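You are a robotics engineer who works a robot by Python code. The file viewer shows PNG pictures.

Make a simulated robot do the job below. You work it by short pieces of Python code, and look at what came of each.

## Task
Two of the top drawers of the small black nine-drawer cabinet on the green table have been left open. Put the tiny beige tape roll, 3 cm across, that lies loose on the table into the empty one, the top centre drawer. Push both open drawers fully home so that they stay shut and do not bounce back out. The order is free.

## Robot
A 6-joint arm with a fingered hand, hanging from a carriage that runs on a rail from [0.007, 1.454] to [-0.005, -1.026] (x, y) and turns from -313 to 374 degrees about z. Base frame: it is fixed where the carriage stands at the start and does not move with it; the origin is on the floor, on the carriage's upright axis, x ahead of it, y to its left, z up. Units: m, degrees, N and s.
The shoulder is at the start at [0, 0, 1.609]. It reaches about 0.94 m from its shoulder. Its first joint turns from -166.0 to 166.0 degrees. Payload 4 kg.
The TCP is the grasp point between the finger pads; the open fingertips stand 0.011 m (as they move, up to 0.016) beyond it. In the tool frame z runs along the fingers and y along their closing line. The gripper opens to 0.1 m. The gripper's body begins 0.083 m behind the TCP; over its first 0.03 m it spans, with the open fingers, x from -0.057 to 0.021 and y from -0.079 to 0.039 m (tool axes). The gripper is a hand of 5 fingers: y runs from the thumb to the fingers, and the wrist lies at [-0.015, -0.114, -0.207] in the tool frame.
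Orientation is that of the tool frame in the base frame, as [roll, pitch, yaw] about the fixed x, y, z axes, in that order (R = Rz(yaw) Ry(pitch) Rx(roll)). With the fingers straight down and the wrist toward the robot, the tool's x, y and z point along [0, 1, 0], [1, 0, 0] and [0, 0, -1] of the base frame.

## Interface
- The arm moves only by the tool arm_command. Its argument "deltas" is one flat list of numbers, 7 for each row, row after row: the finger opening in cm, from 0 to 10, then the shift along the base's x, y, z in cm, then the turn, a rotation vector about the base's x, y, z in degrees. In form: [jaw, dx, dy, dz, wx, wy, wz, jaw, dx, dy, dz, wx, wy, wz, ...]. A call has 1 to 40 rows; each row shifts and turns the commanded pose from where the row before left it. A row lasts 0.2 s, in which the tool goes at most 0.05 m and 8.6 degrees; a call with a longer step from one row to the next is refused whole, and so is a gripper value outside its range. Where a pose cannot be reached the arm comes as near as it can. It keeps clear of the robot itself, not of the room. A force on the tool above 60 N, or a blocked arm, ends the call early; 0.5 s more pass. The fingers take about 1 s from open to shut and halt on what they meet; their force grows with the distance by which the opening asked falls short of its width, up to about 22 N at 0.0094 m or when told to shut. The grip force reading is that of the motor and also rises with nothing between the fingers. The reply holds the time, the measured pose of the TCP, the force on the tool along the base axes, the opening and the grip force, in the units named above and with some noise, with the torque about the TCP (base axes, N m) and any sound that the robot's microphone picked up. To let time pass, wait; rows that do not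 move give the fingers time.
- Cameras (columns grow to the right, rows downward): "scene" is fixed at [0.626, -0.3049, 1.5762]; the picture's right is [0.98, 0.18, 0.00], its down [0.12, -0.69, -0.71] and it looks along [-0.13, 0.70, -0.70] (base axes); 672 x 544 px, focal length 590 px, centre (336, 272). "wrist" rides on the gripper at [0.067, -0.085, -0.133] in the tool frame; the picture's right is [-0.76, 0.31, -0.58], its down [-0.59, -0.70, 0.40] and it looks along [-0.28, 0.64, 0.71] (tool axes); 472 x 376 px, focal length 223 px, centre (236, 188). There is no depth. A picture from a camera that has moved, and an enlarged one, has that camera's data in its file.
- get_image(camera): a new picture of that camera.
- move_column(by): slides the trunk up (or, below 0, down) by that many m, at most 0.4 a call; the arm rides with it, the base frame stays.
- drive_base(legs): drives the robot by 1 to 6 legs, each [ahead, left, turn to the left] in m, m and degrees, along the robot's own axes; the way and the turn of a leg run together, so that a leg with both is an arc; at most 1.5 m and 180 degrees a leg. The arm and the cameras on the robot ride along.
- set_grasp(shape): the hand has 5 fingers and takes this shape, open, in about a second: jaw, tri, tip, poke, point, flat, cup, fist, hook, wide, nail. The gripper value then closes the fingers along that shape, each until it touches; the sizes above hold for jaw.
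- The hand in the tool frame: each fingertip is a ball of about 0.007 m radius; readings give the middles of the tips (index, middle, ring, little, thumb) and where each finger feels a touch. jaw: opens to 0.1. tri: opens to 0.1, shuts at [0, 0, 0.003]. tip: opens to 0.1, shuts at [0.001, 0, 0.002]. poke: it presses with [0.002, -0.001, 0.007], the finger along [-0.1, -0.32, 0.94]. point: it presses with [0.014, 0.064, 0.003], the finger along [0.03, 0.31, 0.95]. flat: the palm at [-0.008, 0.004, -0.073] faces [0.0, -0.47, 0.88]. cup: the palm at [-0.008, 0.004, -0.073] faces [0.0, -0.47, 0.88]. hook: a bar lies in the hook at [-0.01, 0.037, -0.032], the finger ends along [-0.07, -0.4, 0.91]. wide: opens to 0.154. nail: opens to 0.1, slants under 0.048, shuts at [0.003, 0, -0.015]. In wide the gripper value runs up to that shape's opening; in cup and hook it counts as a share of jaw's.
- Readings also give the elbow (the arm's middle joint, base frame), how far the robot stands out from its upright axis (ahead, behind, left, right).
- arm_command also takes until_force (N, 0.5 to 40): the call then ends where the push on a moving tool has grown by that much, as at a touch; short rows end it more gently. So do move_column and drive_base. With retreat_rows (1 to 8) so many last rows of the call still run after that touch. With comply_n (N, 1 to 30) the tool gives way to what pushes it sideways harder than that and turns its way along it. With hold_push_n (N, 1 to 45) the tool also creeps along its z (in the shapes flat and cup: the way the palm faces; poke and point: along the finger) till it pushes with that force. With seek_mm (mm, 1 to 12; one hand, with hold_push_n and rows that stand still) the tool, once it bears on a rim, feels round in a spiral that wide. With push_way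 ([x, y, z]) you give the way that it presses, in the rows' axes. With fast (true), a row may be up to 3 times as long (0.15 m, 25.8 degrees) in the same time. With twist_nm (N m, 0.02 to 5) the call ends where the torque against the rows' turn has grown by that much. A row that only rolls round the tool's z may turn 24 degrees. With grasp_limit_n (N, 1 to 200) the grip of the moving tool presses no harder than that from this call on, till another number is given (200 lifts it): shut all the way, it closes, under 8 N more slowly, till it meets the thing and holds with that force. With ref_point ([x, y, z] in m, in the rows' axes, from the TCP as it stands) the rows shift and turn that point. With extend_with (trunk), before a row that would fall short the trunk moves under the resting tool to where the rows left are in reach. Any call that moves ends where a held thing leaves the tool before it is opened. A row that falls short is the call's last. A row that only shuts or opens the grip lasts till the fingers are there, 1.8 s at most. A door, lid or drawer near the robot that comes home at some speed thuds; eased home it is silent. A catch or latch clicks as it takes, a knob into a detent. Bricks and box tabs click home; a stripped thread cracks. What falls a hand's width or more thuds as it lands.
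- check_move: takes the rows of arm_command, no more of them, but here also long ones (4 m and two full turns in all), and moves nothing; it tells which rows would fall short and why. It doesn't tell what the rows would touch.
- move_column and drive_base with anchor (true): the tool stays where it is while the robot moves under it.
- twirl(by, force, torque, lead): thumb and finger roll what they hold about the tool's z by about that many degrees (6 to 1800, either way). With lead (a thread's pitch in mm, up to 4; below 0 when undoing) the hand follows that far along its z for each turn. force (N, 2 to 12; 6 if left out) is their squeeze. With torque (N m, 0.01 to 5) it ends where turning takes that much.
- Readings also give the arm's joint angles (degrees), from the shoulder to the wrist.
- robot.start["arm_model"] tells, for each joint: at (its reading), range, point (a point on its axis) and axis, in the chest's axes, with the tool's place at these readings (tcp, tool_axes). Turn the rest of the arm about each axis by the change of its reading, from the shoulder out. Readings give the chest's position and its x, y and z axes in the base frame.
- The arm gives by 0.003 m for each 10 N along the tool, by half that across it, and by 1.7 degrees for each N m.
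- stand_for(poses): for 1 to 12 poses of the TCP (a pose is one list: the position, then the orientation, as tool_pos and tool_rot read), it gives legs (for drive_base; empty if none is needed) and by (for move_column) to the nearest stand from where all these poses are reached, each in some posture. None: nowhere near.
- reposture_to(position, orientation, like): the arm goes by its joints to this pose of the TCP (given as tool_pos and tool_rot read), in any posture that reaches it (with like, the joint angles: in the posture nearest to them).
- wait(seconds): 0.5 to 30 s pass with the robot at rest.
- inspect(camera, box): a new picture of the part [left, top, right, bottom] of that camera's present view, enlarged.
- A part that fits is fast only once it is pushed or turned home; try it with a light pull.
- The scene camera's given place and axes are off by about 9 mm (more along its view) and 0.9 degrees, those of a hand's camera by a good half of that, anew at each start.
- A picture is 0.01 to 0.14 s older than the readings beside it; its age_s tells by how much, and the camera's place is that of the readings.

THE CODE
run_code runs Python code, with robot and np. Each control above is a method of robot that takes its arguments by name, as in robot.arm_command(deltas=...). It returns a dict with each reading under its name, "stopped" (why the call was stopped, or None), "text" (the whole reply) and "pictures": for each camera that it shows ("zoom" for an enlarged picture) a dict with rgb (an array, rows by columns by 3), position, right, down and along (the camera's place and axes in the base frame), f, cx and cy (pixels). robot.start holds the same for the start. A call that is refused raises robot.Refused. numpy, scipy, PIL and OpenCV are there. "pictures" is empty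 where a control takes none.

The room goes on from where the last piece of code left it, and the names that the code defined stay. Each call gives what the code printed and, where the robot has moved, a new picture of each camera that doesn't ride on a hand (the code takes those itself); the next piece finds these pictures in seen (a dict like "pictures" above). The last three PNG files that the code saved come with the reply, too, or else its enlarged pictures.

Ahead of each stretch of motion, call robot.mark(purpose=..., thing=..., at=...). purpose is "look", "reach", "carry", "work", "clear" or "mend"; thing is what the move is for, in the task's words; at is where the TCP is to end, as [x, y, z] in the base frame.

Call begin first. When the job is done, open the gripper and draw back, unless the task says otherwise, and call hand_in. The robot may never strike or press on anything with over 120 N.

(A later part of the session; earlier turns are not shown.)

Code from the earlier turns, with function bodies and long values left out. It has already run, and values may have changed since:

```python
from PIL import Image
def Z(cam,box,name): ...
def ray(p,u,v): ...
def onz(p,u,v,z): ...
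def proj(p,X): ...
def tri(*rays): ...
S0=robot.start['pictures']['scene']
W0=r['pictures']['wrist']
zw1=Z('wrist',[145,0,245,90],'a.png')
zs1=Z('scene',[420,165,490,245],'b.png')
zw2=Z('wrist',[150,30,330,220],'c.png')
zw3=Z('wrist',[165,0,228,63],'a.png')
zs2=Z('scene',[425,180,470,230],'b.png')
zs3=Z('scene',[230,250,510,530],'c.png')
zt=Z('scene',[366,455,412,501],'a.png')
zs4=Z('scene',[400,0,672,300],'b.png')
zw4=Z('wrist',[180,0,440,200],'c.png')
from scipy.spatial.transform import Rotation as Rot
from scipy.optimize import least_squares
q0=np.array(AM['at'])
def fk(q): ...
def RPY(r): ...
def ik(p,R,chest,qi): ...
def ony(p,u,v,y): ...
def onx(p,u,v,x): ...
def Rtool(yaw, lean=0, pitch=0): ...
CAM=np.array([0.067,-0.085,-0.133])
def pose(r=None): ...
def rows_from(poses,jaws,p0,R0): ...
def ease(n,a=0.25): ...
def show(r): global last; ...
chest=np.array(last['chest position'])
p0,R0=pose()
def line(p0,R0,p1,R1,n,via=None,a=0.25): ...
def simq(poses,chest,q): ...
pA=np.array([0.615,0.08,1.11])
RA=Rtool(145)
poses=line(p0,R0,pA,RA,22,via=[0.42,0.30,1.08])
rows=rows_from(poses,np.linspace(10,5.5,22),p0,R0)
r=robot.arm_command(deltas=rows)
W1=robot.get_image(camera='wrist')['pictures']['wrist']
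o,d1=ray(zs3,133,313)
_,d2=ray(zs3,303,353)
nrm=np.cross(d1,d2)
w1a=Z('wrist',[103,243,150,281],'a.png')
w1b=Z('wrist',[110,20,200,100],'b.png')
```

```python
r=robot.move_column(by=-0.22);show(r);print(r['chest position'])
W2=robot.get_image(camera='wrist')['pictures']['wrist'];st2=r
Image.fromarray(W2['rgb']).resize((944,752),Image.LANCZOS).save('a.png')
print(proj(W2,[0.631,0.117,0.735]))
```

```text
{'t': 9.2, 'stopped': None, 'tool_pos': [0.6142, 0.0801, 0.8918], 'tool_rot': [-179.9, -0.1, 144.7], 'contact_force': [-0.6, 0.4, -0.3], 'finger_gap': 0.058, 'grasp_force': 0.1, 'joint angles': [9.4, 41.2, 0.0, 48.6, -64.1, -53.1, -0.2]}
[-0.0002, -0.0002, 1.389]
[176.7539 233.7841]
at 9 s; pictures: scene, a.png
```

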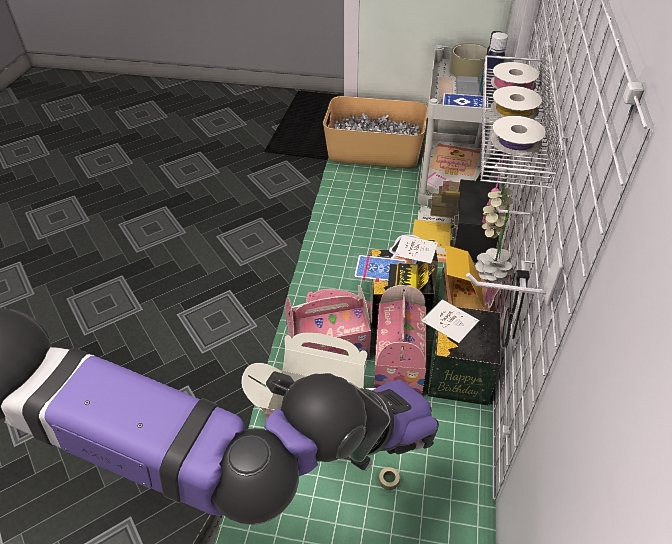

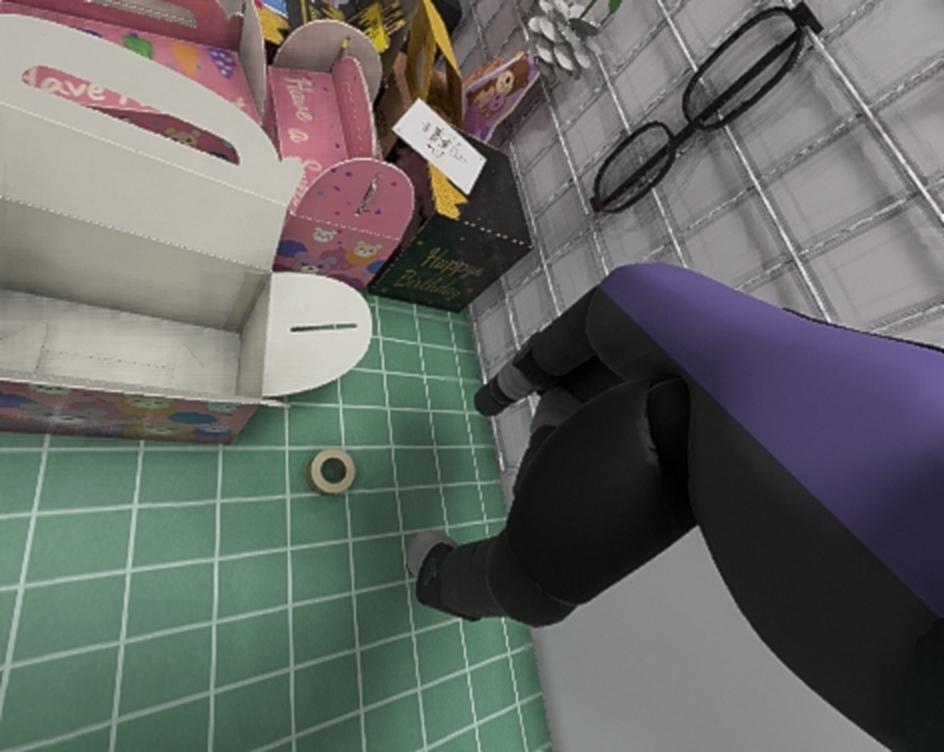

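```python
import cv2
from scipy import ndimage as ndi
S2=seen['scene']
w2a=Z('wrist',[140,215,192,257],'a.png')
def ridges(p,sig=1.0,thr=2.0):
    im=p['rgb'].astype(float)
    hsv=cv2.cvtColor(p['rgb'],cv2.COLOR_RGB2HSV).astype(int)
    green=(hsv[...,0]>58)&(hsv[...,0]<88)&(hsv[...,1]>45)&(hsv[...,2]>55)
    k=int(4*sig)+1
    m=cv2.morphologyEx(green.astype(np.uint8),cv2.MORPH_OPEN,np.ones((2,2)))
    m=cv2.morphologyEx(m,cv2.MORPH_CLOSE,np.ones((k,k)))
    m=cv2.erode(m,np.ones((k+2,k+2)))
    lab,n=ndi.label(m);sz=ndi.sum(m,lab,range(1,n+1));m=np.isin(lab,1+np.where(sz>300)[0])
    g=im[...,0]*.5+im[...,1]*.3+im[...,2]*.2
    G=lambda o:ndi.gaussian_filter(g,sig,order=o)
    gy,gx,gyy,gxx,gxy=G((1,0)),G((0,1)),G((2,0)),G((0,2)),G((1,1))
    tr=(gxx+gyy)/2;df=np.sqrt(((gxx-gyy)/2)**2+gxy**2);l1=tr-df;l2=tr+df
    th=0.5*np.arctan2(2*gxy,gxx-gyy)+np.pi/2;nx,ny=np.cos(th),np.sin(th)
    t=-(gx*nx+gy*ny)/np.minimum(l1,-1e-6)
    ok=m&(l1*sig*sig<-thr)&(np.abs(l2)<0.3*np.abs(l1))&(np.abs(t*nx)<.5)&(np.abs(t*ny)<.5)
    v,u=np.where(ok)
    return np.c_[u+(t*nx)[ok]+.5,v+(t*ny)[ok]+.5,nx[ok],ny[ok]]
views=[dict(p=S0,kind='s'),dict(p=W0,kind='w'),dict(p=W1,kind='w'),dict(p=W2,kind='w')]
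for V in views:
    V['pts']=ridges(V['p']);print(len(V['pts']))
import matplotlib; matplotlib.use('Agg'); import matplotlib.pyplot as plt
fig,ax=plt.subplots(figsize=(7,12))
for V,c in zip(views,'krgb'):
    X=np.array([onz(V['p'],u,v,0.72) for u,v,_,_ in V['pts']]);ax.plot(X[:,0],X[:,1],c+'.',ms=1)
ax.set_aspect('equal');ax.set_xlim(.3,.85);ax.set_ylim(-.15,1.0);plt.tight_layout();plt.savefig('b.png',dpi=90)
```

```text
2976
1479
3060
2265
Traceback (most recent call last):
  File "code15", line 27, in <module>
    import matplotlib; matplotlib.use('Agg'); import matplotlib.pyplot as plt
    ^^^^^^^^^^^^^^^^^
ModuleNotFoundError: No module named 'matplotlib'
at 9 s; pictures: a.png
```

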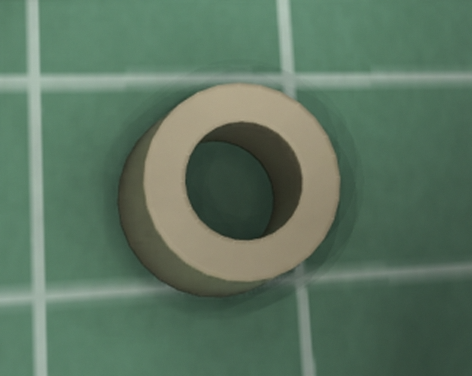

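```python
def topview(z,cams=None,name='b.png'):
    img=np.full((1150,550,3),255,np.uint8)
    for i,(V,c) in enumerate(zip(views,[(0,0,0),(255,0,0),(0,170,0),(0,0,255),(200,0,200),(0,160,200),(200,150,0),(120,120,120)])):
        p=V['p'] if cams is None else cams[i]
        for u,v,_,_ in V['pts']:
            X=onz(p,u,v,z);a,b=int((X[0]-.3)*1000),int((1.0-X[1])*1000)
            if 0<=a<550 and 0<=b<1150: img[b,a]=c
    Image.fromarray(img).save(name)
topview(0.72)
```

```text
at 9 s; pictures: b.png
```

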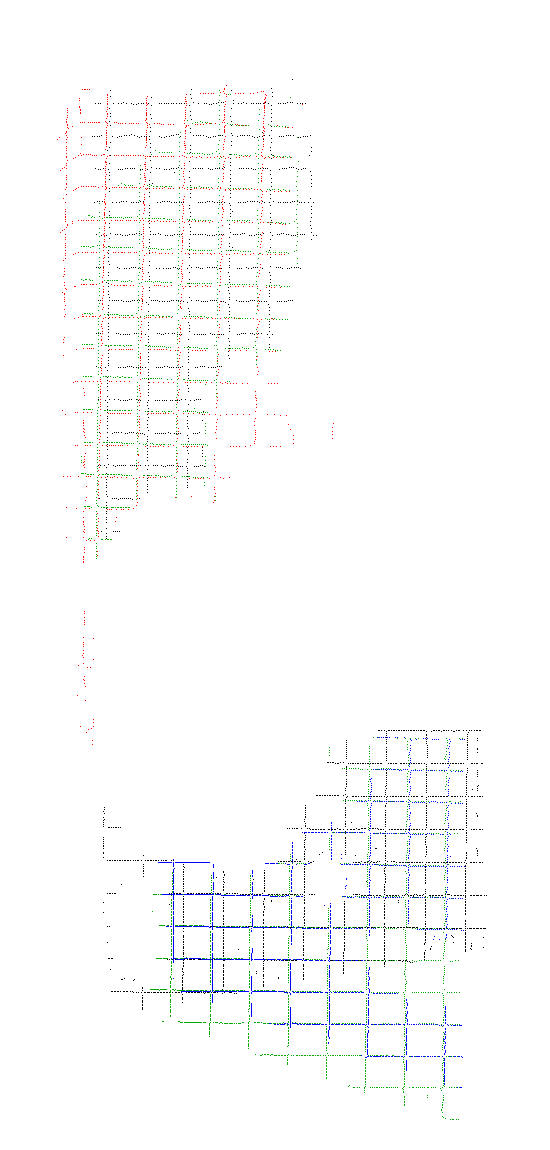

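```python
def corr(p,d):
    # d: offset (camera axes) 3 m, 3 rad
    M=np.c_[p['right'],p['down'],p['along']]
    U,_,Vt=np.linalg.svd(M);M=U@Vt
    M2=M@Rot.from_rotvec(d[3:6]).as_matrix()
    q=dict(p);q['position']=np.array(p['position'])+M@d[:3];q['right'],q['down'],q['along']=M2.T
    return q
def raysv(p,uv):
    return p['along'][None]+np.outer((uv[:,0]-p['cx'])/p['f'],p['right'])+np.outer((uv[:,1]-p['cy'])/p['f'],p['down'])
def gridco(p,uv,g):
    d=raysv(p,uv);X=p['position']+d*((g[5]-p['position'][2])/d[:,2])[:,None]
    c,s=np.cos(g[4]),np.sin(g[4]);dx,dy=X[:,0]-g[0],X[:,1]-g[1]
    return np.c_[(c*dx+s*dy)/g[2],(-s*dx+c*dy)/g[3]]
def gridres(p,pts,g):
    A=gridco(p,pts[:,:2],g);B=gridco(p,pts[:,:2]+pts[:,2:]*.5,g);T=gridco(p,pts[:,:2]+pts[:,[3,2]]*[.5,-.5],g)
    k=(np.abs(T-A)[:,0]>np.abs(T-A)[:,1]).astype(int);i=np.arange(len(A))
    a=A[i,k];return (a-np.round(a))/((B-A)[i,k]*2+1e-9)
# point tracks: (view index, picture, u, v)
tracks={'roll':[(0,zt,341,257.5),(2,w1a,237.5,184),(3,w2a,243,181.5)],
 'yellow':[(0,zs1,62,370),(1,zw1,82,225),(2,w1b,72,159)],
 'white':[(0,zs1,88,309),(1,zw1,40,181),(2,w1b,82,127)],
 'cabL':[(0,zs1,373,98),(1,zw3,135,23),(2,w1b,254,62)],
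 'cabR':[(0,zs1,360,393),(1,zw1,352,200),(2,w1b,266,229)]}
def cams_of(x):
    return lambda i,p:(corr(p,x[6:12]) if views[i]['kind']=='s' else corr(p,x[0:6]+x[18+6*i:24+6*i]))
def resid(x,wg):
    C=cams_of(x);out=[x[0:3]/.004,x[3:6]/np.radians(.45),x[6:9]/.007,x[9:12]/np.radians(.7)]
    for i,V in enumerate(views):
        out+=[x[18+6*i:21+6*i]/.0005,x[21+6*i:24+6*i]/np.radians(.08)]
        if wg[i]>0:
            rr=gridres(C(i,V['p']),V['pts'][::3],x[12:18]);out.append(wg[i]*rr/np.sqrt(1+(rr/1.0)**2*wg[i]))
    for n,T in tracks.items():
        cs=[C(i,p) for i,p,u,v in T];X,_=tri(*[ray(c,t[2],t[3]) for c,t in zip(cs,T)])
        for c,t in zip(cs,T): out.append((proj(c,X)-t[2:4])/(c['f']/views[t[0]]['p']['f'])/0.4)
    return np.concatenate(out)
def report(x):
    C=cams_of(x);print('wrist',x[:3],np.degrees(x[3:6]),'scene',x[6:9],np.degrees(x[9:12]),'grid',x[12:18])
    for i,V in enumerate(views): print(i,np.median(np.abs(gridres(C(i,V['p']),V['pts'],x[12:18]))),end=' ')
    print()
    for n,T in tracks.items():
        X,e=tri(*[ray(C(i,p),u,v) for i,p,u,v in T]);print(n,X,np.round(e,4))
x=np.zeros(18+6*len(views));x[12:18]=[0.630,0.105,0.0395,0.0322,-0.01,0.72]
for wg in ([0,0,0,.3],[0,0,.1,.3],[0,.1,.3,.3]):
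    x=least_squares(resid,x,args=(wg,),x_scale=0.001,max_nfev=25).x;report(x)
C=cams_of(x);topview(x[17],[C(i,V['p']) for i,V in enumerate(views)])
```

```text
wrist [ 0.0022  0.0012 -0.0047] [ 0.1242  0.5975 -0.3595] scene [-0.0004  0.0052  0.0128] [-0.1565 -0.4065  0.2592] grid [  53.897    22.7192   16.6452   13.5744   -0.0089 -127.5253]
0 11.1782596690214 1 4.768054714301686 2 6.486150196017984 3 0.10929869882016502 
roll [0.6231 0.1144 0.7303] [0.0002 0.0001 0.0001]
yellow [0.609  0.7224 0.7255] [0.0005 0.0002 0.0003]
white [0.6148 0.7567 0.7248] [0.0008 0.0002 0.0006]
cabL [0.6942 0.7503 0.8232] [0.0001 0.0003 0.0002]
cabR [0.6944 0.6063 0.8222] [0.0013 0.0002 0.0014]
wrist [ 0.0021  0.0011 -0.0047] [ 0.1252  0.6024 -0.3711] scene [-0.0004  0.0052  0.0127] [-0.158  -0.4065  0.2531] grid [  8337.5128   3537.4061   2598.4029   2119.3339     -0.0085 -20064.4553]
0 11.190959778077193 1 4.641603808386439 2 6.596795023228859 3 0.10770562407850336 
roll [0.6232 0.1144 0.7301] [0.0002 0.0001 0.0001]
yellow [0.609  0.7224 0.7254] [0.0005 0.0002 0.0003]
white [0.6148 0.7568 0.7247] [0.0008 0.0002 0.0006]
cabL [0.6942 0.7504 0.8231] [0.0001 0.0003 0.0002]
cabR [0.6944 0.6063 0.8222] [0.0013 0.0002 0.0014]
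wrist [ 0.002   0.0011 -0.0047] [ 0.124   0.606  -0.3853] scene [-0.0004  0.0053  0.0124] [-0.1477 -0.4093  0.2432] grid [  539398.8248   227860.3291   167990.3969   137201.0404       -0.0076
 -1297290.5322]
0 11.404402618987673 1 4.630456796601533 2 6.619765263229089 3 0.1275362462572308 
roll [0.6232 0.1145 0.7299] [0.0002 0.0002 0.0002]
yellow [0.6089 0.7226 0.7256] [0.0005 0.0002 0.0003]
white [0.6147 0.7569 0.7248] [0.0008 0.0002 0.0006]
cabL [0.6941 0.7506 0.8232] [0.0001 0.0003 0.0002]
cabR [0.6944 0.6065 0.8222] [0.0013 0.0002 0.0014]
at 9 s; pictures: b.png
```

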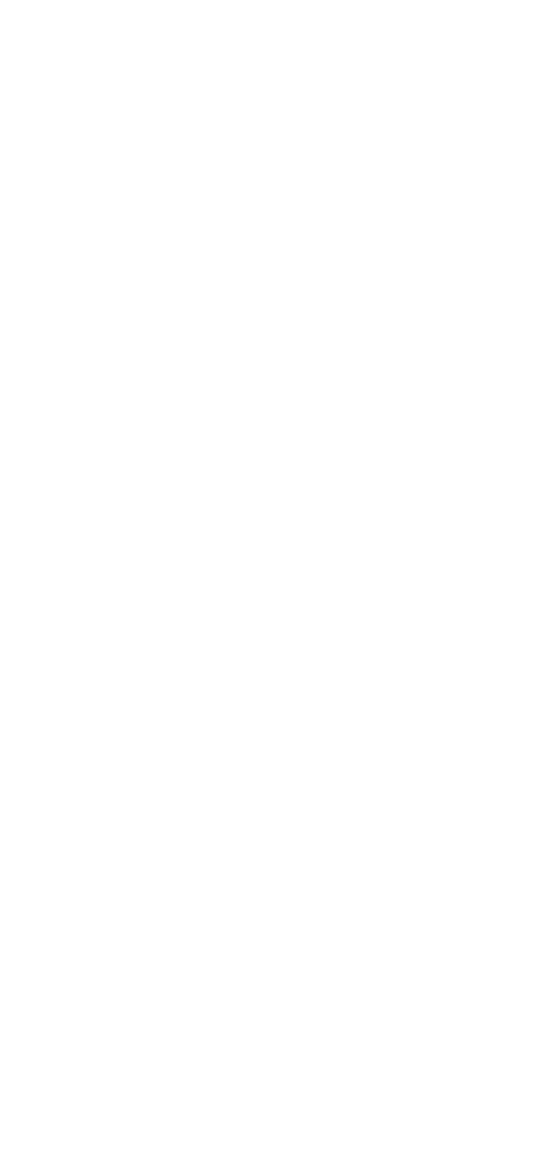

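```python
def resid2(x,wg): return np.r_[resid(x,wg),(x[17]-0.722)/0.006]
x[12:18]=[0.633,0.105,0.0392,0.0320,-0.009,0.722]
A=gridco(cams_of(x)(3,w2a),np.array([[290.,80]]),x[12:18]);print(A)
X=onz(cams_of(x)(3,w2a),290,80,0.722);x[12:14]=X[:2];print(X)
for wg in ([0,0,0,.3],[0,0,.1,.3],[0,.1,.3,.3],[.1,.3,.3,.3],[1,1,1,1]):
    x=least_squares(resid2,x,args=(wg,),x_scale=0.001,max_nfev=25).x
    report(x)
C=cams_of(x);topview(x[17],[C(i,V['p']) for i,V in enumerate(views)])
```

```text
[[0.0548 0.8606]]
[0.6354 0.1325 0.722 ]
wrist [ 0.0022  0.0012 -0.0047] [ 0.1242  0.5975 -0.3595] scene [-0.0004  0.0052  0.0128] [-0.1565 -0.4065  0.2592] grid [ 0.6349  0.1329  0.0396  0.0323 -0.0089  0.722 ]
0 0.9035160302245009 1 1.3789979094405669 2 0.41338975443931403 3 0.10929648032238198 
roll [0.6231 0.1144 0.7303] [0.0002 0.0001 0.0001]
yellow [0.609  0.7224 0.7255] [0.0005 0.0002 0.0003]
white [0.6148 0.7567 0.7248] [0.0008 0.0002 0.0006]
cabL [0.6942 0.7503 0.8232] [0.0001 0.0003 0.0002]
cabR [0.6944 0.6063 0.8222] [0.0013 0.0002 0.0014]
wrist [ 0.0023  0.0017 -0.0043] [ 0.0654  0.5406 -0.3418] scene [-0.0002  0.0048  0.0144] [-0.2042 -0.4264  0.3857] grid [ 0.6343  0.1317  0.0394  0.0321 -0.0098  0.7235]
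0 0.6614565751386441 1 0.7218713090429257 2 0.208524520249081 3 0.1123121130557094 
roll [0.6222 0.1132 0.7324] [0.0002 0.0001 0.0002]
yellow [0.6088 0.7219 0.7242] [0.0004 0.0002 0.0002]
white [0.6147 0.7563 0.7234] [0.0007 0.0003 0.0005]
cabL [0.6942 0.7497 0.8218] [0.     0.0002 0.0002]
cabR [0.6943 0.6057 0.821 ] [0.0013 0.0002 0.0013]
wrist [ 0.0021  0.0005 -0.0039] [ 0.0725  0.4916 -0.3948] scene [0.0001 0.0039 0.016 ] [-0.2002 -0.477   0.3735] grid [ 0.6339  0.1329  0.0393  0.032  -0.0085  0.7237]
0 0.4617933474894391 1 0.40083712236594266 2 0.14056034759696934 3 0.11692215599021599 
roll [0.6215 0.1141 0.7336] [0.0002 0.0001 0.0003]
yellow [0.6077 0.7225 0.7246] [0.0004 0.0004 0.0001]
white [0.6135 0.7567 0.7239] [0.0007 0.0005 0.0002]
cabL [0.693  0.7504 0.822 ] [0.0001 0.0001 0.    ]
cabR [0.6932 0.6067 0.8211] [0.0013 0.0002 0.0015]
wrist [ 0.0018  0.0002 -0.0042] [ 0.1187  0.4926 -0.4543] scene [0.0002 0.0036 0.0168] [-0.1691 -0.5128  0.3674] grid [ 0.6338  0.1333  0.0393  0.032  -0.0073  0.7236]
0 0.15368920263490599 1 0.1487715888999706 2 0.14262378433502967 3 0.12505570854360104 
roll [0.6209 0.1143 0.7352] [0.0001 0.     0.0001]
yellow [0.6067 0.7231 0.7251] [0.0003 0.0006 0.0004]
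white [0.6125 0.7573 0.7244] [0.0006 0.0006 0.0001]
cabL [0.692  0.7512 0.8224] [0.0002 0.     0.0002]
cabR [0.6924 0.6075 0.8214] [0.0013 0.0004 0.0017]
wrist [ 0.0017 -0.0012 -0.0036] [ 0.1568  0.6184 -0.572 ] scene [0.0001 0.0038 0.0194] [-0.1181 -0.4772  0.1827] grid [ 0.6347  0.1345  0.0392  0.032  -0.0061  0.7249]
0 0.08350917234597438 1 0.11687098717374628 2 0.11436283949321761 3 0.09879272416123287 
roll [0.6217 0.1156 0.7367] [0.0001 0.     0.0001]
yellow [0.6068 0.7226 0.7269] [0.0003 0.0008 0.0007]
white [0.6125 0.7567 0.7262] [0.0004 0.0007 0.0005]
cabL [0.6915 0.7509 0.824 ] [0.0003 0.0002 0.0005]
cabR [0.6922 0.6076 0.8232] [0.0012 0.0007 0.002 ]
at 9 s; pictures: b.png
```

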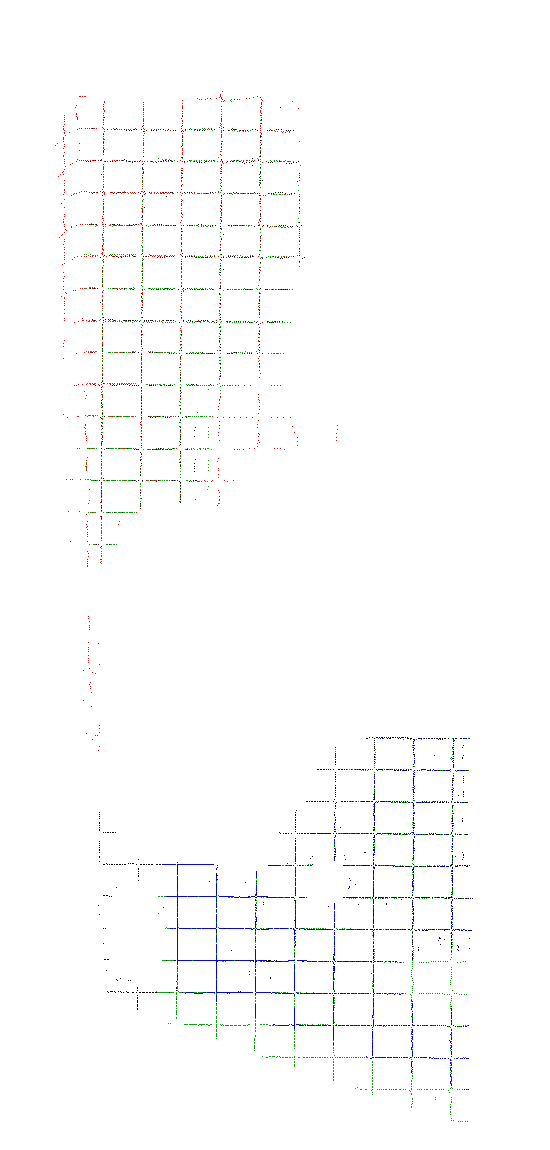

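```python
def cw(p): return corr(p,x[:6])
def cs(p): return corr(p,x[6:12])
def tips(r):
    p,R=pose(r);return p+np.array(r['fingertips'])@R.T
def overlay(p,c,pts,rad=0.007,name='a.png',col=(255,0,0),img=None):
    im=p['rgb'].copy() if img is None else img
    for X in pts:
        d=np.array(X)-c['position'];L=np.linalg.norm(d);d/=L
        e1=np.cross(d,[0,0.3,1.]);e1/=np.linalg.norm(e1);e2=np.cross(d,e1)
        P_=np.array([proj(c,X+rad*(np.cos(a)*e1+np.sin(a)*e2))-.5 for a in np.linspace(0,6.283,40)])
        cv2.polylines(im,[np.round(P_*16).astype(np.int32)],True,col,1,cv2.LINE_AA,4)
    Image.fromarray(im).save(name);return im
T=tips(st2)
z=Z('wrist',[225,178,280,222],'a.png');overlay(z,cw(z),T[[0]],name='a.png',img=overlay(z,z,T[[0]],col=(0,0,255)))
z=Z('wrist',[190,255,255,307],'b.png');overlay(z,cw(z),T[[4]],name='b.png',img=overlay(z,z,T[[4]],col=(0,0,255)))
z=Z('scene',[340,410,450,500],'c.png');overlay(z,cs(z),T,name='c.png',img=overlay(z,z,T,col=(0,0,255)))
C=cams_of(x)
print('front flap', [tri(ray(C(2,W1),*a),ray(C(3,W2),*b)) for a,b in (((98,255),(144,203)),((133,220),(186,162)))])
```

```text
front flap [(array([0.5563, 0.1125, 0.8625]), [0.00043348757540841534, 0.0004334875754084445]), (array([0.6113, 0.1741, 0.8325]), [9.00375510258935e-05, 9.00375510257046e-05])]
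at 9 s; pictures: b.png, a.png, c.png
```

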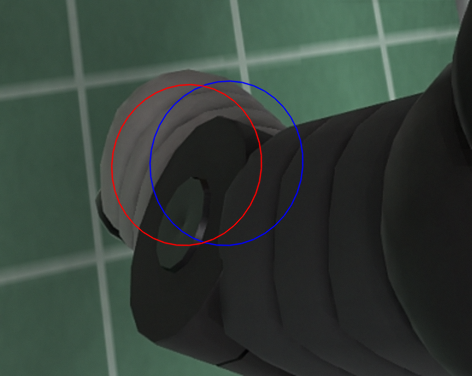

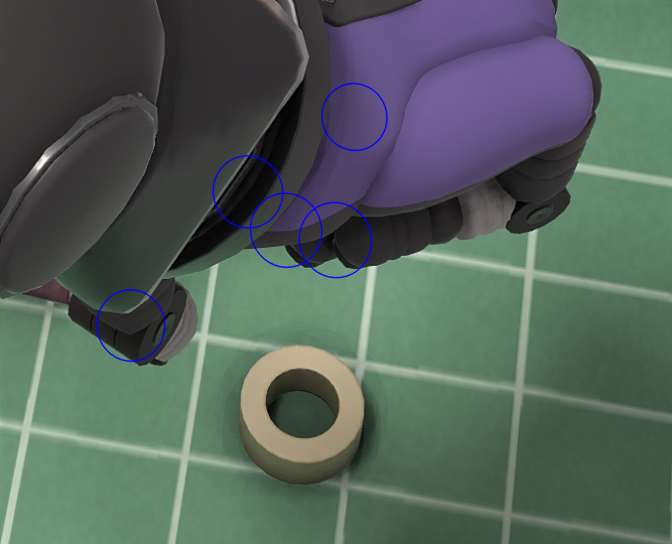

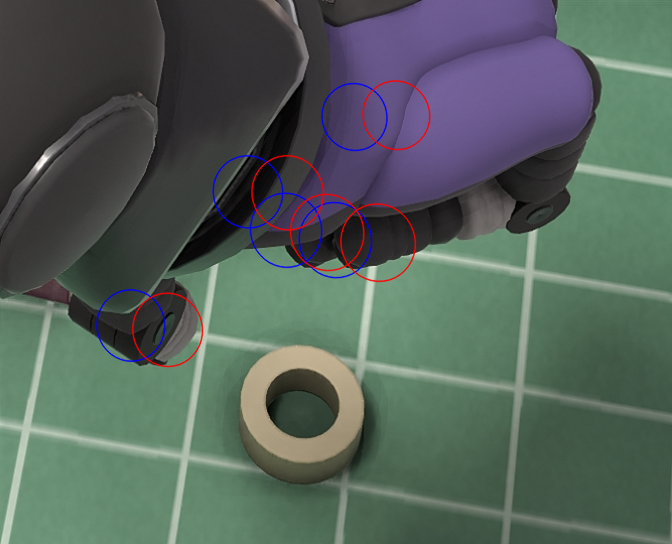

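```python
c2=C(3,W2);c1=C(2,W1)
h1=tri(ray(C(0,zs3),302,354),ray(c2,131.5,198.5));h2=tri(ray(C(0,zs3),325,268),ray(c2,135.5,135.5));print(h1,h2)
tipf=np.array([0.6113,0.1741,0.8325]);n_=np.cross(h2[0]-h1[0],tipf-h1[0])
obs=[]
for uv in ((131.5,198.5),(150,196),(165,191),(176,183),(184,172),(186,162),(183,149),(172,141)):
    o,d=ray(c2,*uv);obs.append(o+d*((tipf-o)@n_)/(d@n_))
obs+= [np.array([xx,0.108,0.868]) for xx in (0.48,0.50,0.52,0.535)]+[np.array([0.5563,0.1125,0.8625]),np.array([0.562,0.125,0.835])]
obs=np.array(obs);print(obs)
G=np.array([0.6217,0.1156,0.7365])
def boxd(q,lo,hi): return np.linalg.norm(np.maximum(0,np.maximum(np.array(lo)-q,q-np.array(hi))),axis=1)
for yaw,lean in ((145,0),(155,0),(140,10),(145,8),(145,12),(150,8),(140,15)):
    R=Rtool(yaw,lean);q=(obs-G)@R
    dh=boxd(q,[-.058,-.079,-.16],[.026,.042,-.03]).min();dc=np.linalg.norm(q-CAM,axis=1).min()
    print(yaw,lean,'hand',dh.round(3),'cam',dc.round(3),[(cz,ik(G,R,np.array([0,0,cz]),[0,40,0,50,-30,-40,0])[0].round(0).tolist()) for cz in (1.29,1.26)])
```

```text
(array([0.5621, 0.1392, 0.8037]), [0.0003122508957777164, 0.00031225089577763526]) (array([0.5677, 0.2186, 0.8007]), [4.556174179555726e-05, 4.556174179562687e-05])
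[[0.562  0.139  0.8036]
 [0.5771 0.1388 0.8134]
 [0.5899 0.1421 0.8213]
 [0.5999 0.1496 0.8272]
 [0.6082 0.1616 0.8315]
 [0.6114 0.174  0.8326]
 [0.6105 0.1918 0.8305]
 [0.6013 0.2048 0.8236]
 [0.48   0.108  0.868 ]
 [0.5    0.108  0.868 ]
 [0.52   0.108  0.868 ]
 [0.535  0.108  0.868 ]
 [0.5563 0.1125 0.8625]
 [0.562  0.125  0.835 ]]
145 0 hand 0.011 cam 0.024 [(1.29, [5.0, 42.0, 0.0, 36.0, -48.0, -46.0, -15.0]), (1.26, [5.0, 42.0, 0.0, 43.0, -55.0, -50.0, -7.0])]
155 0 hand 0.006 cam 0.041 [(1.29, [5.0, 56.0, 0.0, 7.0, -46.0, -38.0, -33.0]), (1.26, [6.0, 50.0, 0.0, 27.0, -56.0, -47.0, -19.0])]
140 10 hand 0.028 cam 0.032 [(1.29, [6.0, 55.0, 0.0, 7.0, -45.0, -37.0, -16.0]), (1.26, [7.0, 50.0, 0.0, 25.0, -55.0, -45.0, -4.0])]
145 8 hand 0.024 cam 0.036 [(1.29, [6.0, 56.0, 0.0, 7.0, -46.0, -37.0, -21.0]), (1.26, [6.0, 53.0, 0.0, 19.0, -54.0, -44.0, -11.0])]
145 12 hand 0.029 cam 0.043 [(1.29, [6.0, 56.0, 0.0, 7.0, -47.0, -38.0, -18.0]), (1.26, [7.0, 59.0, 0.0, 6.0, -51.0, -40.0, -15.0])]
150 8 hand 0.022 cam 0.043 [(1.29, [6.0, 56.0, 0.0, 7.0, -47.0, -38.0, -24.0]), (1.26, [6.0, 59.0, 0.0, 5.0, -51.0, -40.0, -21.0])]
140 15 hand 0.035 cam 0.042 [(1.29, [7.0, 56.0, 0.0, 7.0, -48.0, -36.0, -13.0]), (1.26, [7.0, 58.0, 0.0, 6.0, -51.0, -38.0, -10.0])]
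at 9 s; pictures: none, as the robot has not moved
```

```python
RG_=Rtool(142,10)
print(ik(G+[0,0,-.004],RG_,np.array([0,0,1.254]),[0,40,0,50,-30,-40,0]))
p0,R0=pose()
pB=np.array([G[0],G[1],0.905])
rows=rows_from(line(p0,R0,pB,RG_,5,a=.4),[5.5]*5,p0,R0)
ck=robot.check_move(deltas=rows)['text'];print(ck)
if 'every row' in ck:
    r=robot.arm_command(deltas=rows);show(r)
    r=robot.move_column(by=-0.135);show(r);print(r['chest position'],r['fingertips'])
    st3=r;W3=robot.get_image(camera='wrist')['pictures']['wrist']
    Image.fromarray(W3['rgb']).resize((944,752),Image.LANCZOS).save('a.png')
    print(proj(cw(W3),[0.6217,0.1156,0.7367]))
```

```text
(array([  6.7002,  52.5628,   0.    ,  19.9337, -54.2798, -43.7698,
        -6.9488]), np.float64(1.5941363558859207e-11))
every row is in reach
fingertips at the last pose, as now bent (base frame): [[0.642, 0.143, 0.899], [0.625, 0.097, 0.933], [0.634, 0.084, 0.94], [0.645, 0.079, 0.946], [0.6, 0.088, 0.9]]
{'t': 10.5, 'stopped': None, 'tool_pos': [0.6214, 0.1156, 0.9043], 'tool_rot': [179.9, -9.9, 142.5], 'contact_force': [-0.6, 0.3, 0.8], 'finger_gap': 0.058, 'grasp_force': 0.2, 'joint angles': [7.3, 50.8, 0.0, 30.6, -62.9, -48.5, 3.8]}
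{'t': 12.7, 'stopped': None, 'tool_pos': [0.6213, 0.1154, 0.7694], 'tool_rot': [179.9, -9.9, 142.3], 'contact_force': [0.1, 0.0, -0.1], 'finger_gap': 0.058, 'grasp_force': 0.1, 'joint angles': [7.3, 50.6, 0.0, 31.0, -63.1, -48.6, 4.0]}
[0.0002, -0.0008, 1.2549] [[-0.0003, 0.0342, 0.0044], [-0.0084, -0.0117, -0.0313], [-0.0226, -0.0169, -0.041], [-0.0332, -0.0151, -0.0487], [-0.0004, -0.0359, 0.0028]]
[215.3494 244.7646]
at 13 s; pictures: scene, a.png
```

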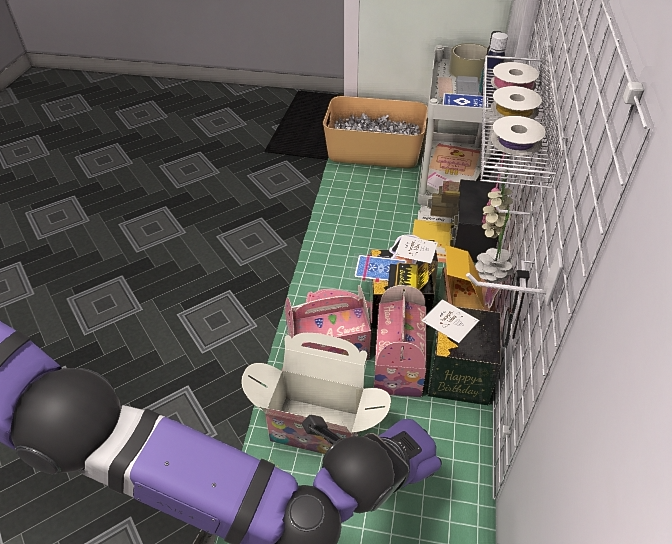

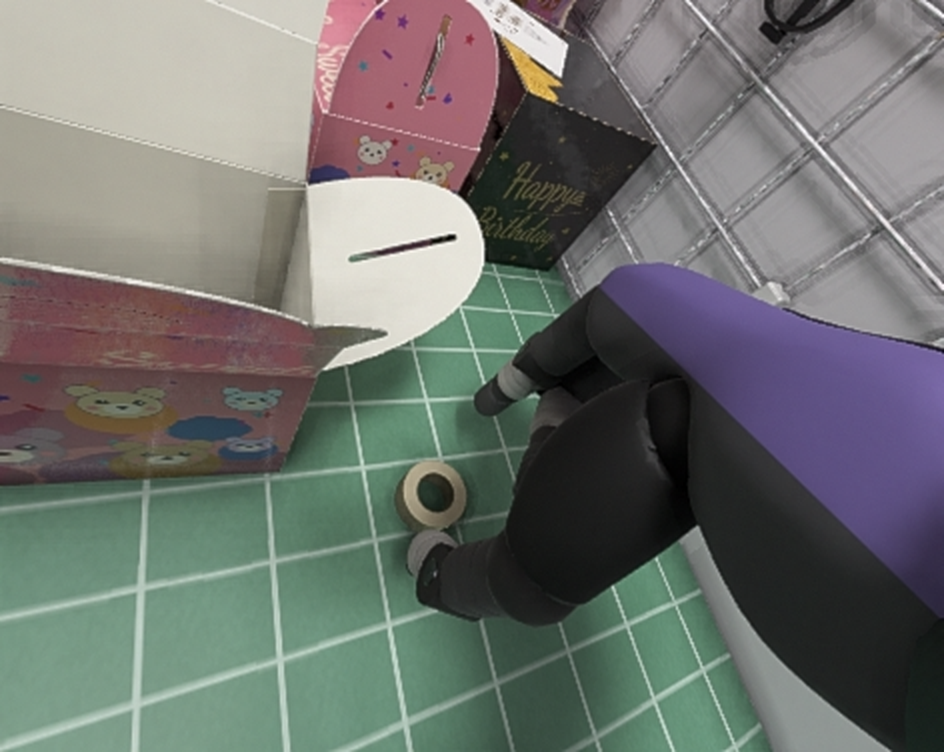

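```python
w3a=Z('wrist',[190,222,245,272],'a.png')
def addview(W):
    global x
    views.append(dict(p=W,kind='w',pts=ridges(W,sig=1.2)));x=np.r_[x,np.zeros(6)]
    return len(views)-1
i3=addview(W3);print(len(views[i3]['pts']))
for wg in ([1,1,1,1,.1],[1,1,1,1,1]):
    x=least_squares(resid2,x,args=(wg,),x_scale=0.001,max_nfev=25).x
report(x);C=cams_of(x);print(x[18:].reshape(-1,6))
print(proj(C(i3,w3a),tri(*[ray(C(i,p),u,v) for i,p,u,v in tracks['roll']])[0]))
```

```text
1547
wrist [-0.0026  0.0007 -0.0015] [ 0.1136  0.6796 -0.4956] scene [-0.0017  0.0069  0.0213] [-0.1341 -0.3931  0.2818] grid [ 0.6339  0.1341  0.0393  0.032  -0.0085  0.7193]
0 0.08323042391279126 1 0.1162064813555367 2 0.11172879929973584 3 0.10091052078561143 4 0.11445104782406802 
roll [0.6208 0.1151 0.731 ] [0.0001 0.     0.0001]
yellow [0.6072 0.7234 0.7214] [0.0003 0.0008 0.0007]
white [0.613  0.7576 0.7206] [0.0005 0.0008 0.0004]
cabL [0.6921 0.7516 0.8187] [0.0002 0.0002 0.0004]
cabR [0.6925 0.608  0.8178] [0.0012 0.0008 0.0019]
[[ 0.     -0.      0.     -0.      0.     -0.    ]
 [ 0.0001 -0.0001 -0.     -0.0003  0.0001  0.0003]
 [ 0.0002  0.     -0.0007 -0.0001  0.0006 -0.0002]
 [ 0.0003  0.0004  0.001  -0.0007  0.0009 -0.0003]
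 [-0.0006 -0.0004 -0.0004  0.0012 -0.0012 -0.    ]]
[237.416  183.1523]
at 13 s; pictures: a.png
```

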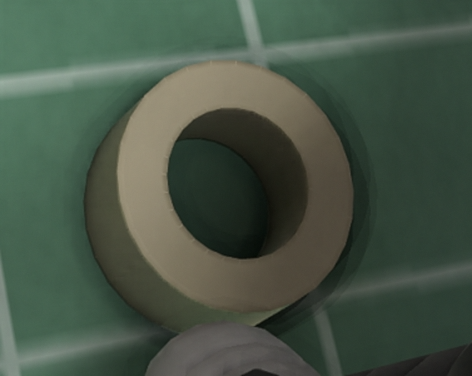

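```python
T=tips(st3)
zi=Z('wrist',[228,180,273,216],'a.png');overlay(zi,cw(zi),T[[0]],name='a.png')
zth=Z('wrist',[195,257,245,297],'b.png');overlay(zth,cw(zth),T[[4]],name='b.png')
print(proj(cw(zi),T[0]),proj(cw(zth),T[4]),zi['f'],zth['f'])
```

```text
[190.1763 201.5465] [221.1178 180.5351] 2326.9 2094.2
at 13 s; pictures: a.png, b.png
```

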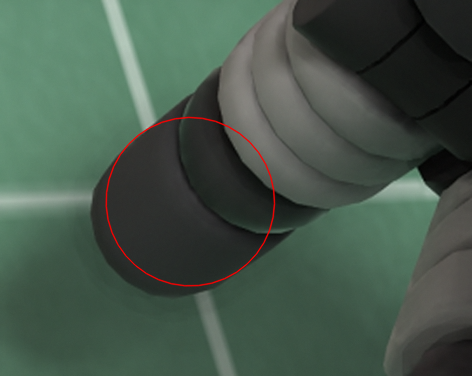

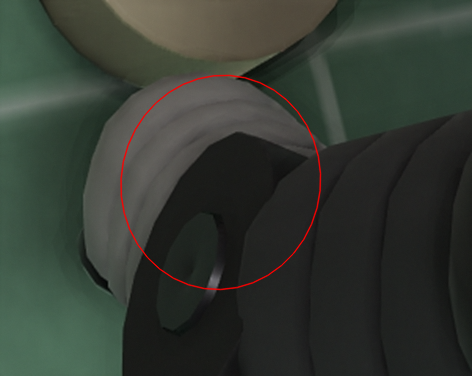

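```python
tracks['roll'].append((i3,w3a,236,184))
Tidx=T[0].copy()
def resid3(x,wg):
    return np.r_[resid(x,wg),(proj(corr(zi,x[:6]),Tidx)-[177,211])/5]
x=least_squares(resid3,x,args=([1]*5,),x_scale=0.001,max_nfev=25).x
report(x);C=cams_of(x);print(proj(cw(zi),Tidx),proj(cw(zth),T[4]))
```

```text
wrist [-0.0016 -0.     -0.0018] [ 0.1335  0.6675 -0.526 ] scene [-0.0008  0.006   0.0208] [-0.1346 -0.4179  0.2548] grid [ 0.6345  0.1344  0.0393  0.032  -0.0078  0.7205]
0 0.08289648059848176 1 0.11571687727312288 2 0.11125366120339658 3 0.10186955623384575 4 0.11402185889446764 
roll [0.6215 0.1155 0.732 ] [0.0001 0.0001 0.     0.0001]
yellow [0.6075 0.7235 0.7226] [0.0003 0.0008 0.0007]
white [0.6132 0.7577 0.7218] [0.0004 0.0007 0.0004]
cabL [0.6923 0.7517 0.8198] [0.0002 0.0002 0.0004]
cabR [0.6928 0.6082 0.819 ] [0.0012 0.0008 0.0019]
[177.5335 210.5955] [206.103  189.6533]
at 13 s; pictures: none, as the robot has not moved
```

```python
p0,R0=pose()
G=np.array([0.6215,0.1155,0.7325])-RG_@[0,0,0.004]*[1,1,0]
rows=rows_from(line(p0,R0,G,R0,8,a=.4),np.linspace(5.3,4.2,8),p0,R0)
r=robot.arm_command(deltas=rows,until_force=3);show(r);print(r['fingertips'])
W4=robot.get_image(camera='wrist')['pictures']['wrist'];st4=r
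z=Z('wrist',[190,185,290,285],'a.png');overlay(z,cw(z),tips(r)[[0,4]],name='a.png')
print(tips(r)[[0,4]])
```

```text
{'t': 15.1, 'stopped': None, 'tool_pos': [0.6211, 0.1156, 0.7327], 'tool_rot': [179.9, -9.9, 142.3], 'contact_force': [-0.4, -0.2, 0.7], 'finger_gap': 0.0417, 'grasp_force': 0.2, 'joint angles': [6.7, 53.2, 0.0, 18.3, -53.7, -43.2, -8.3]}
[[0.0013, 0.0273, 0.0039], [-0.0084, -0.0117, -0.0313], [-0.0237, -0.0166, -0.0413], [-0.0343, -0.0161, -0.0484], [-0.0004, -0.0283, 0.0029]]
[[0.6363 0.1384 0.7291]
 [0.6037 0.0933 0.7297]]
at 15 s; pictures: scene, a.png
```

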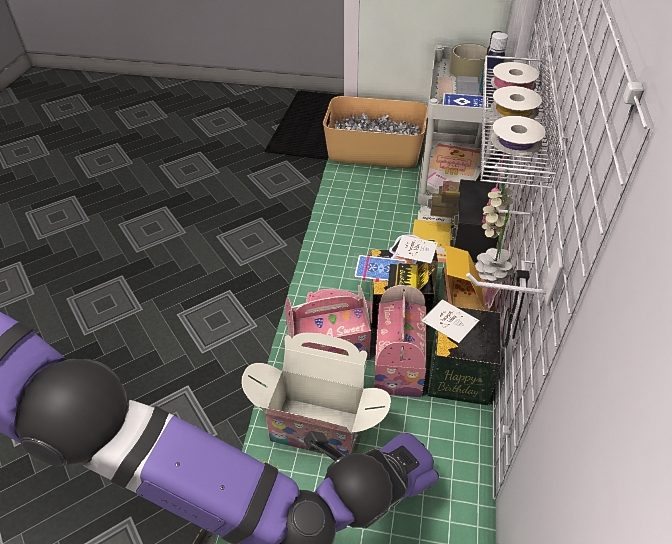

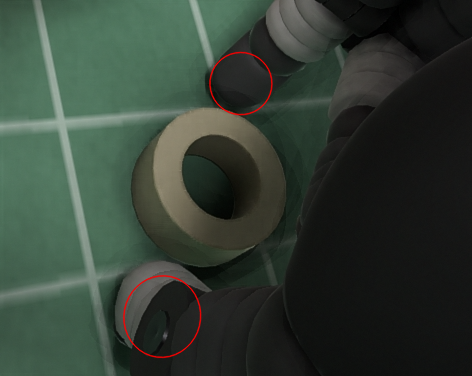

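```python
r=robot.arm_command(deltas=[3.7,0.1,-0.03,-0.1,0,0,0, 0,0,0,0,0,0,0],grasp_limit_n=6);show(r);print(r['text'])
st5=r
z=Z('wrist',[190,185,290,285],'a.png');overlay(z,cw(z),tips(r)[[0,4]],name='a.png');z5=z
print(tips(r)[[0,4]])
```

```text
{'t': 16.2, 'stopped': None, 'tool_pos': [0.6235, 0.1156, 0.7309], 'tool_rot': [179.9, -9.9, 142.3], 'contact_force': [-0.9, -1.2, 1.8], 'finger_gap': 0.028, 'grasp_force': 6.4, 'joint angles': [6.6, 54.3, 0.0, 15.8, -52.6, -42.3, -9.8]}
t: 16.2
tool_pos: [0.6235, 0.1156, 0.7309]
tool_rot: [179.9, -9.9, 142.3]
contact_force: [-0.9, -1.2, 1.8]
wrist_torque: [-0.01, 0.02, -0.02]
finger_gap: 0.028
grasp_force: 6.4
shape: tip
fingertips: [[0.0003, 0.0205, 0.0042], [-0.0073, -0.0166, -0.0418], [-0.0224, -0.0197, -0.0502], [-0.0316, -0.0183, -0.0593], [0.0011, -0.0194, 0.002]]
touch: [[0.0008, 0.0148, 0.0036], -, -, -, [-0.0008, -0.0152, 0.0039]]
joint angles: [6.6, 54.3, 0.0, 15.8, -52.6, -42.3, -9.8]
elbow: [0.3199, -0.0385, 1.0688]
joints allow a turn about the tool's z of: [100.0, 0.0]
trunk travel left (down, up): [-0.207, 0.393]
robot x, y, heading: [0.0008, 0.0004, -0.0]
stands out: [0.697, 0.094, 0.148, 0.118]
chest position: [0.0004, -0.0008, 1.2549]
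chest axes: [[1.0, 0.0, 0.0001], [0.0, 1.0, 0.0], [-0.0001, 0.0, 1.0]]
[[0.6352 0.1324 0.7268]
 [0.6105 0.1011 0.7291]]
at 16 s; pictures: scene, a.png
```

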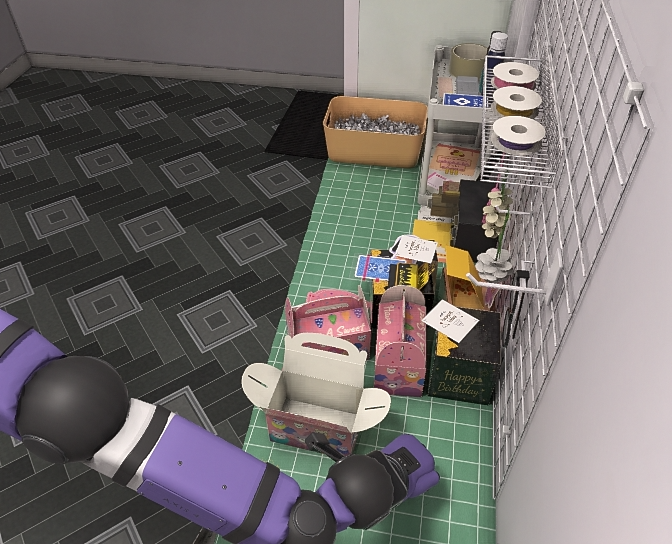

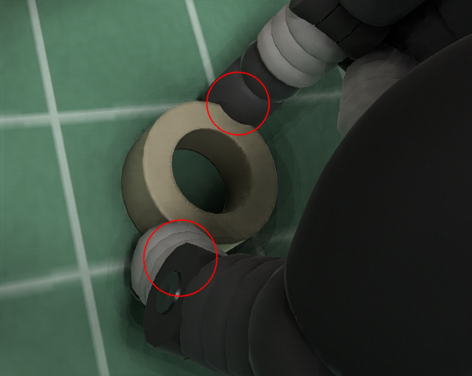

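```python
robot.mark(purpose='carry',thing='tiny beige tape roll',at=[0.665,0.68,0.825])
r=robot.move_column(by=0.23);show(r);print(r['touch'],r['fingertips'],r['chest position'])
st6=r
z6=Z('wrist',[190,185,290,285],'a.png')
C=cams_of(x)
def T3(*o): 
    X,e=tri(*[ray(C(i,p),u,v) for i,p,u,v in o]);return X,np.round(e,4)
print('ctr FT+',T3((0,zs2,174,146),(1,zw3,172,158),(2,w1b,162,85)))
print('ctr FB-',T3((0,zs2,149,383),(1,zw3,224,292),(2,w1b,155,161)))
print('ctr FB+',T3((0,zs2,167,272),(1,zw3,146,224)))
print('left FT+',T3((0,zs2,291,10),(1,zw3,103,55),(2,w1b,196,46)))
print('left FB-',T3((0,zs2,267,244),(1,zw3,153,180)))
print('back flap corner',T3((2,W1,109,179),(3,W2,150,81)))
print('dog top',T3((1,zw2,205,85),(2,w1b,72,219)))
print('card',T3((0,S0,435,239),(2,w1b,245,294)))
```

```text
{'t': 19.9, 'stopped': None, 'tool_pos': [0.6237, 0.1152, 0.9611], 'tool_rot': [179.9, -9.9, 142.3], 'contact_force': [0.3, -0.2, 0.3], 'finger_gap': 0.0256, 'grasp_force': 6.1, 'joint angles': [6.7, 53.9, 0.0, 16.7, -53.0, -42.6, -9.2]}
[[0.0009, 0.0147, 0.0037], None, None, None, [-0.0007, -0.0145, 0.0027]] [[0.0003, 0.0205, 0.0042], [-0.0077, -0.016, -0.049], [-0.0223, -0.0187, -0.0547], [-0.0316, -0.0167, -0.0631], [-0.0006, -0.0197, 0.0013]] [-0.0007, -0.0, 1.4831]
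ctr FT+ (array([0.638 , 0.6997, 0.8147]), array([0.0007, 0.0017, 0.0023]))
ctr FB- (array([0.6383, 0.659 , 0.7906]), array([0.0004, 0.0015, 0.0013]))
ctr FB+ (array([0.6398, 0.699 , 0.7859]), array([0.0002, 0.0002]))
left FT+ (array([0.6578, 0.7461, 0.816 ]), array([0.0002, 0.0009, 0.0009]))
left FB- (array([0.6587, 0.7082, 0.7907]), array([0.002, 0.002]))
back flap corner (array([0.5645, 0.2336, 0.8651]), array([0.0012, 0.0012]))
dog top (array([0.5913, 0.5589, 0.8207]), array([0.0045, 0.0045]))
card (array([0.6488, 0.4683, 0.8901]), array([0.0031, 0.0031]))
at 20 s; pictures: scene, a.png
```

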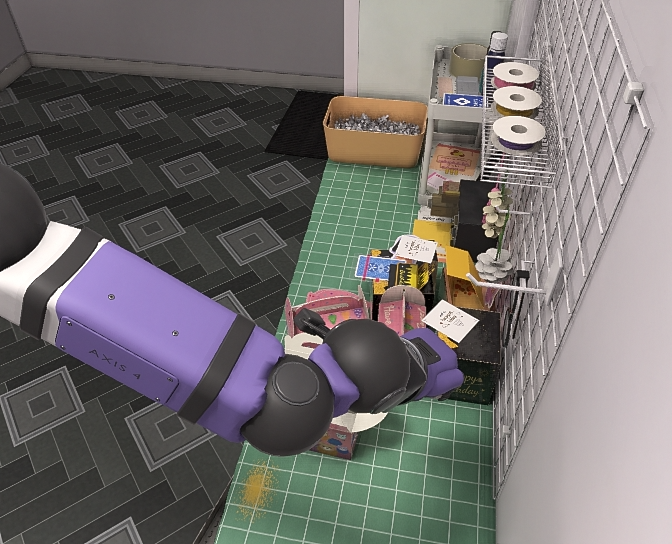

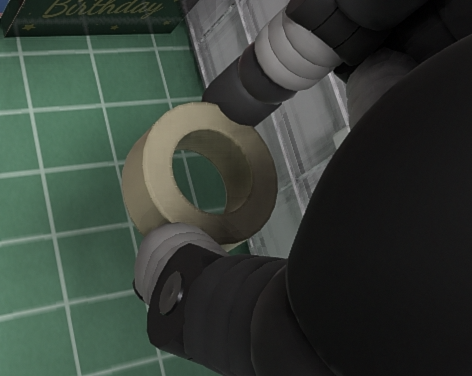

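```python
Rp=Rtool(118,10);Rpush=Rtool(90,0,-40);print(Rpush.round(2),Rtool(90,0,40).round(2))
for cy in (0.45,0.52,0.6):
  for cz in (1.38,1.33):
    ch=np.array([0,cy,cz]);o=[]
    for p,R in (([0.663,0.679,0.823],Rp),([0.663,0.679,0.87],Rp),([0.61,0.679,0.80],Rpush),([0.69,0.727,0.80],Rpush)):
        q,e=ik(np.array(p),R,ch,[0,40,0,50,-10,-40,0]);o.append((q.round(0).astype(int).tolist(),round(float(e),3)))
    print(cy,cz,o)
```

```text
[[ 0.    0.77  0.64]
 [ 1.   -0.   -0.  ]
 [ 0.    0.64 -0.77]] [[ 0.    0.77 -0.64]
 [ 1.   -0.    0.  ]
 [ 0.   -0.64 -0.77]]
0.45 1.38 [([-10, 53, 0, 15, -22, -31, 3], 0.0), ([-9, 44, 0, 40, -29, -47, 12], 0.0), ([-34, 21, 0, 44, 34, 7, 13], 0.0), ([-31, 42, 0, 13, 27, 15, 17], 0.032)]
0.45 1.33 [([-9, 44, 0, 41, -29, -47, 12], 0.0), ([-8, 44, 0, 50, -36, -55, 20], 0.0), ([-34, 16, 0, 62, 33, -3, 6], 0.0), ([-33, 44, 0, 14, 33, 14, 17], 0.005)]
0.52 1.38 [([-2, 46, 0, 27, -30, -38, 3], 0.0), ([-1, 42, 0, 43, -36, -49, 12], 0.0), ([-25, 14, 0, 57, 24, 5, 8], 0.0), ([-25, 40, 0, 13, 25, 19, 15], 0.011)]
0.52 1.33 [([-1, 42, 0, 44, -37, -49, 13], 0.0), ([-1, 43, 0, 52, -45, -55, 22], 0.0), ([-25, 10, 0, 71, 24, -5, 4], 0.0), ([-26, 30, 0, 41, 25, 4, 8], 0.0)]
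0.6 1.38 [([6, 47, 0, 25, -36, -39, 0], 0.0), ([7, 43, 0, 41, -44, -48, 11], 0.0), ([-12, 9, 0, 64, 11, 4, 3], 0.0), ([-16, 30, 0, 31, 16, 15, 8], 0.0)]
0.6 1.33 [([7, 43, 0, 42, -44, -49, 11], 0.0), ([8, 44, 0, 50, -53, -54, 21], 0.0), ([-12, 6, 0, 77, 11, -6, 2], 0.0), ([-16, 22, 0, 53, 15, 1, 4], 0.0)]
at 20 s; pictures: none, as the robot has not moved
```

```python
print('hook',T3((0,zs4,303,499),(1,zw4,436,168)))
p0,R0=pose()
pC=np.array([0.56,0.119,0.975])
rows=rows_from(line(p0,R0,pC,Rp,6,a=.4),[0]*6,p0,R0)
ck=robot.check_move(deltas=rows)['text'];print(ck)
if 'every row' in ck:
    r=robot.arm_command(deltas=rows);show(r)
    r=robot.drive_base(legs=[[0.0027,0.56,0]]);show(r);print(r['chest position'],r['touch'],r['robot x, y, heading'])
    st7=r;W7=robot.get_image(camera='wrist')['pictures']['wrist']
    Image.fromarray(W7['rgb']).resize((944,752),Image.LANCZOS).save('a.png')
    print(proj(cw(W7),[0.665,0.679,0.815]))
```

```text
hook (array([0.6808, 0.1833, 1.0938]), array([0.0009, 0.0009]))
every row is in reach
fingertips at the last pose, as now bent (base frame): [[0.577, 0.129, 0.971], [0.553, 0.097, 1.022], [0.558, 0.082, 1.025], [0.564, 0.074, 1.031], [0.541, 0.11, 0.973]]
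{'t': 21.5, 'stopped': None, 'tool_pos': [0.5578, 0.1196, 0.9758], 'tool_rot': [179.7, -10.1, 117.7], 'contact_force': [0.4, 0.5, -1.1], 'finger_gap': 0.0256, 'grasp_force': 5.4, 'joint angles': [5.5, 23.8, 0.0, 76.8, -58.4, -58.1, 31.2]}
{'t': 24.6, 'stopped': None, 'tool_pos': [0.5613, 0.6776, 0.9761], 'tool_rot': [179.7, -10.1, 118.3], 'contact_force': [1.0, -0.3, 0.1], 'finger_gap': 0.0246, 'grasp_force': 5.9, 'joint angles': [5.5, 23.8, 0.0, 76.8, -58.5, -58.2, 31.1]}
[0.003, 0.5534, 1.4838] [[0.0015, 0.0166, 0.0034], None, None, None, [-0.0002, -0.0129, 0.0019]] [0.0008, 0.5566, 0.5]
[233.2165 233.176 ]
at 25 s; pictures: scene, a.png
```

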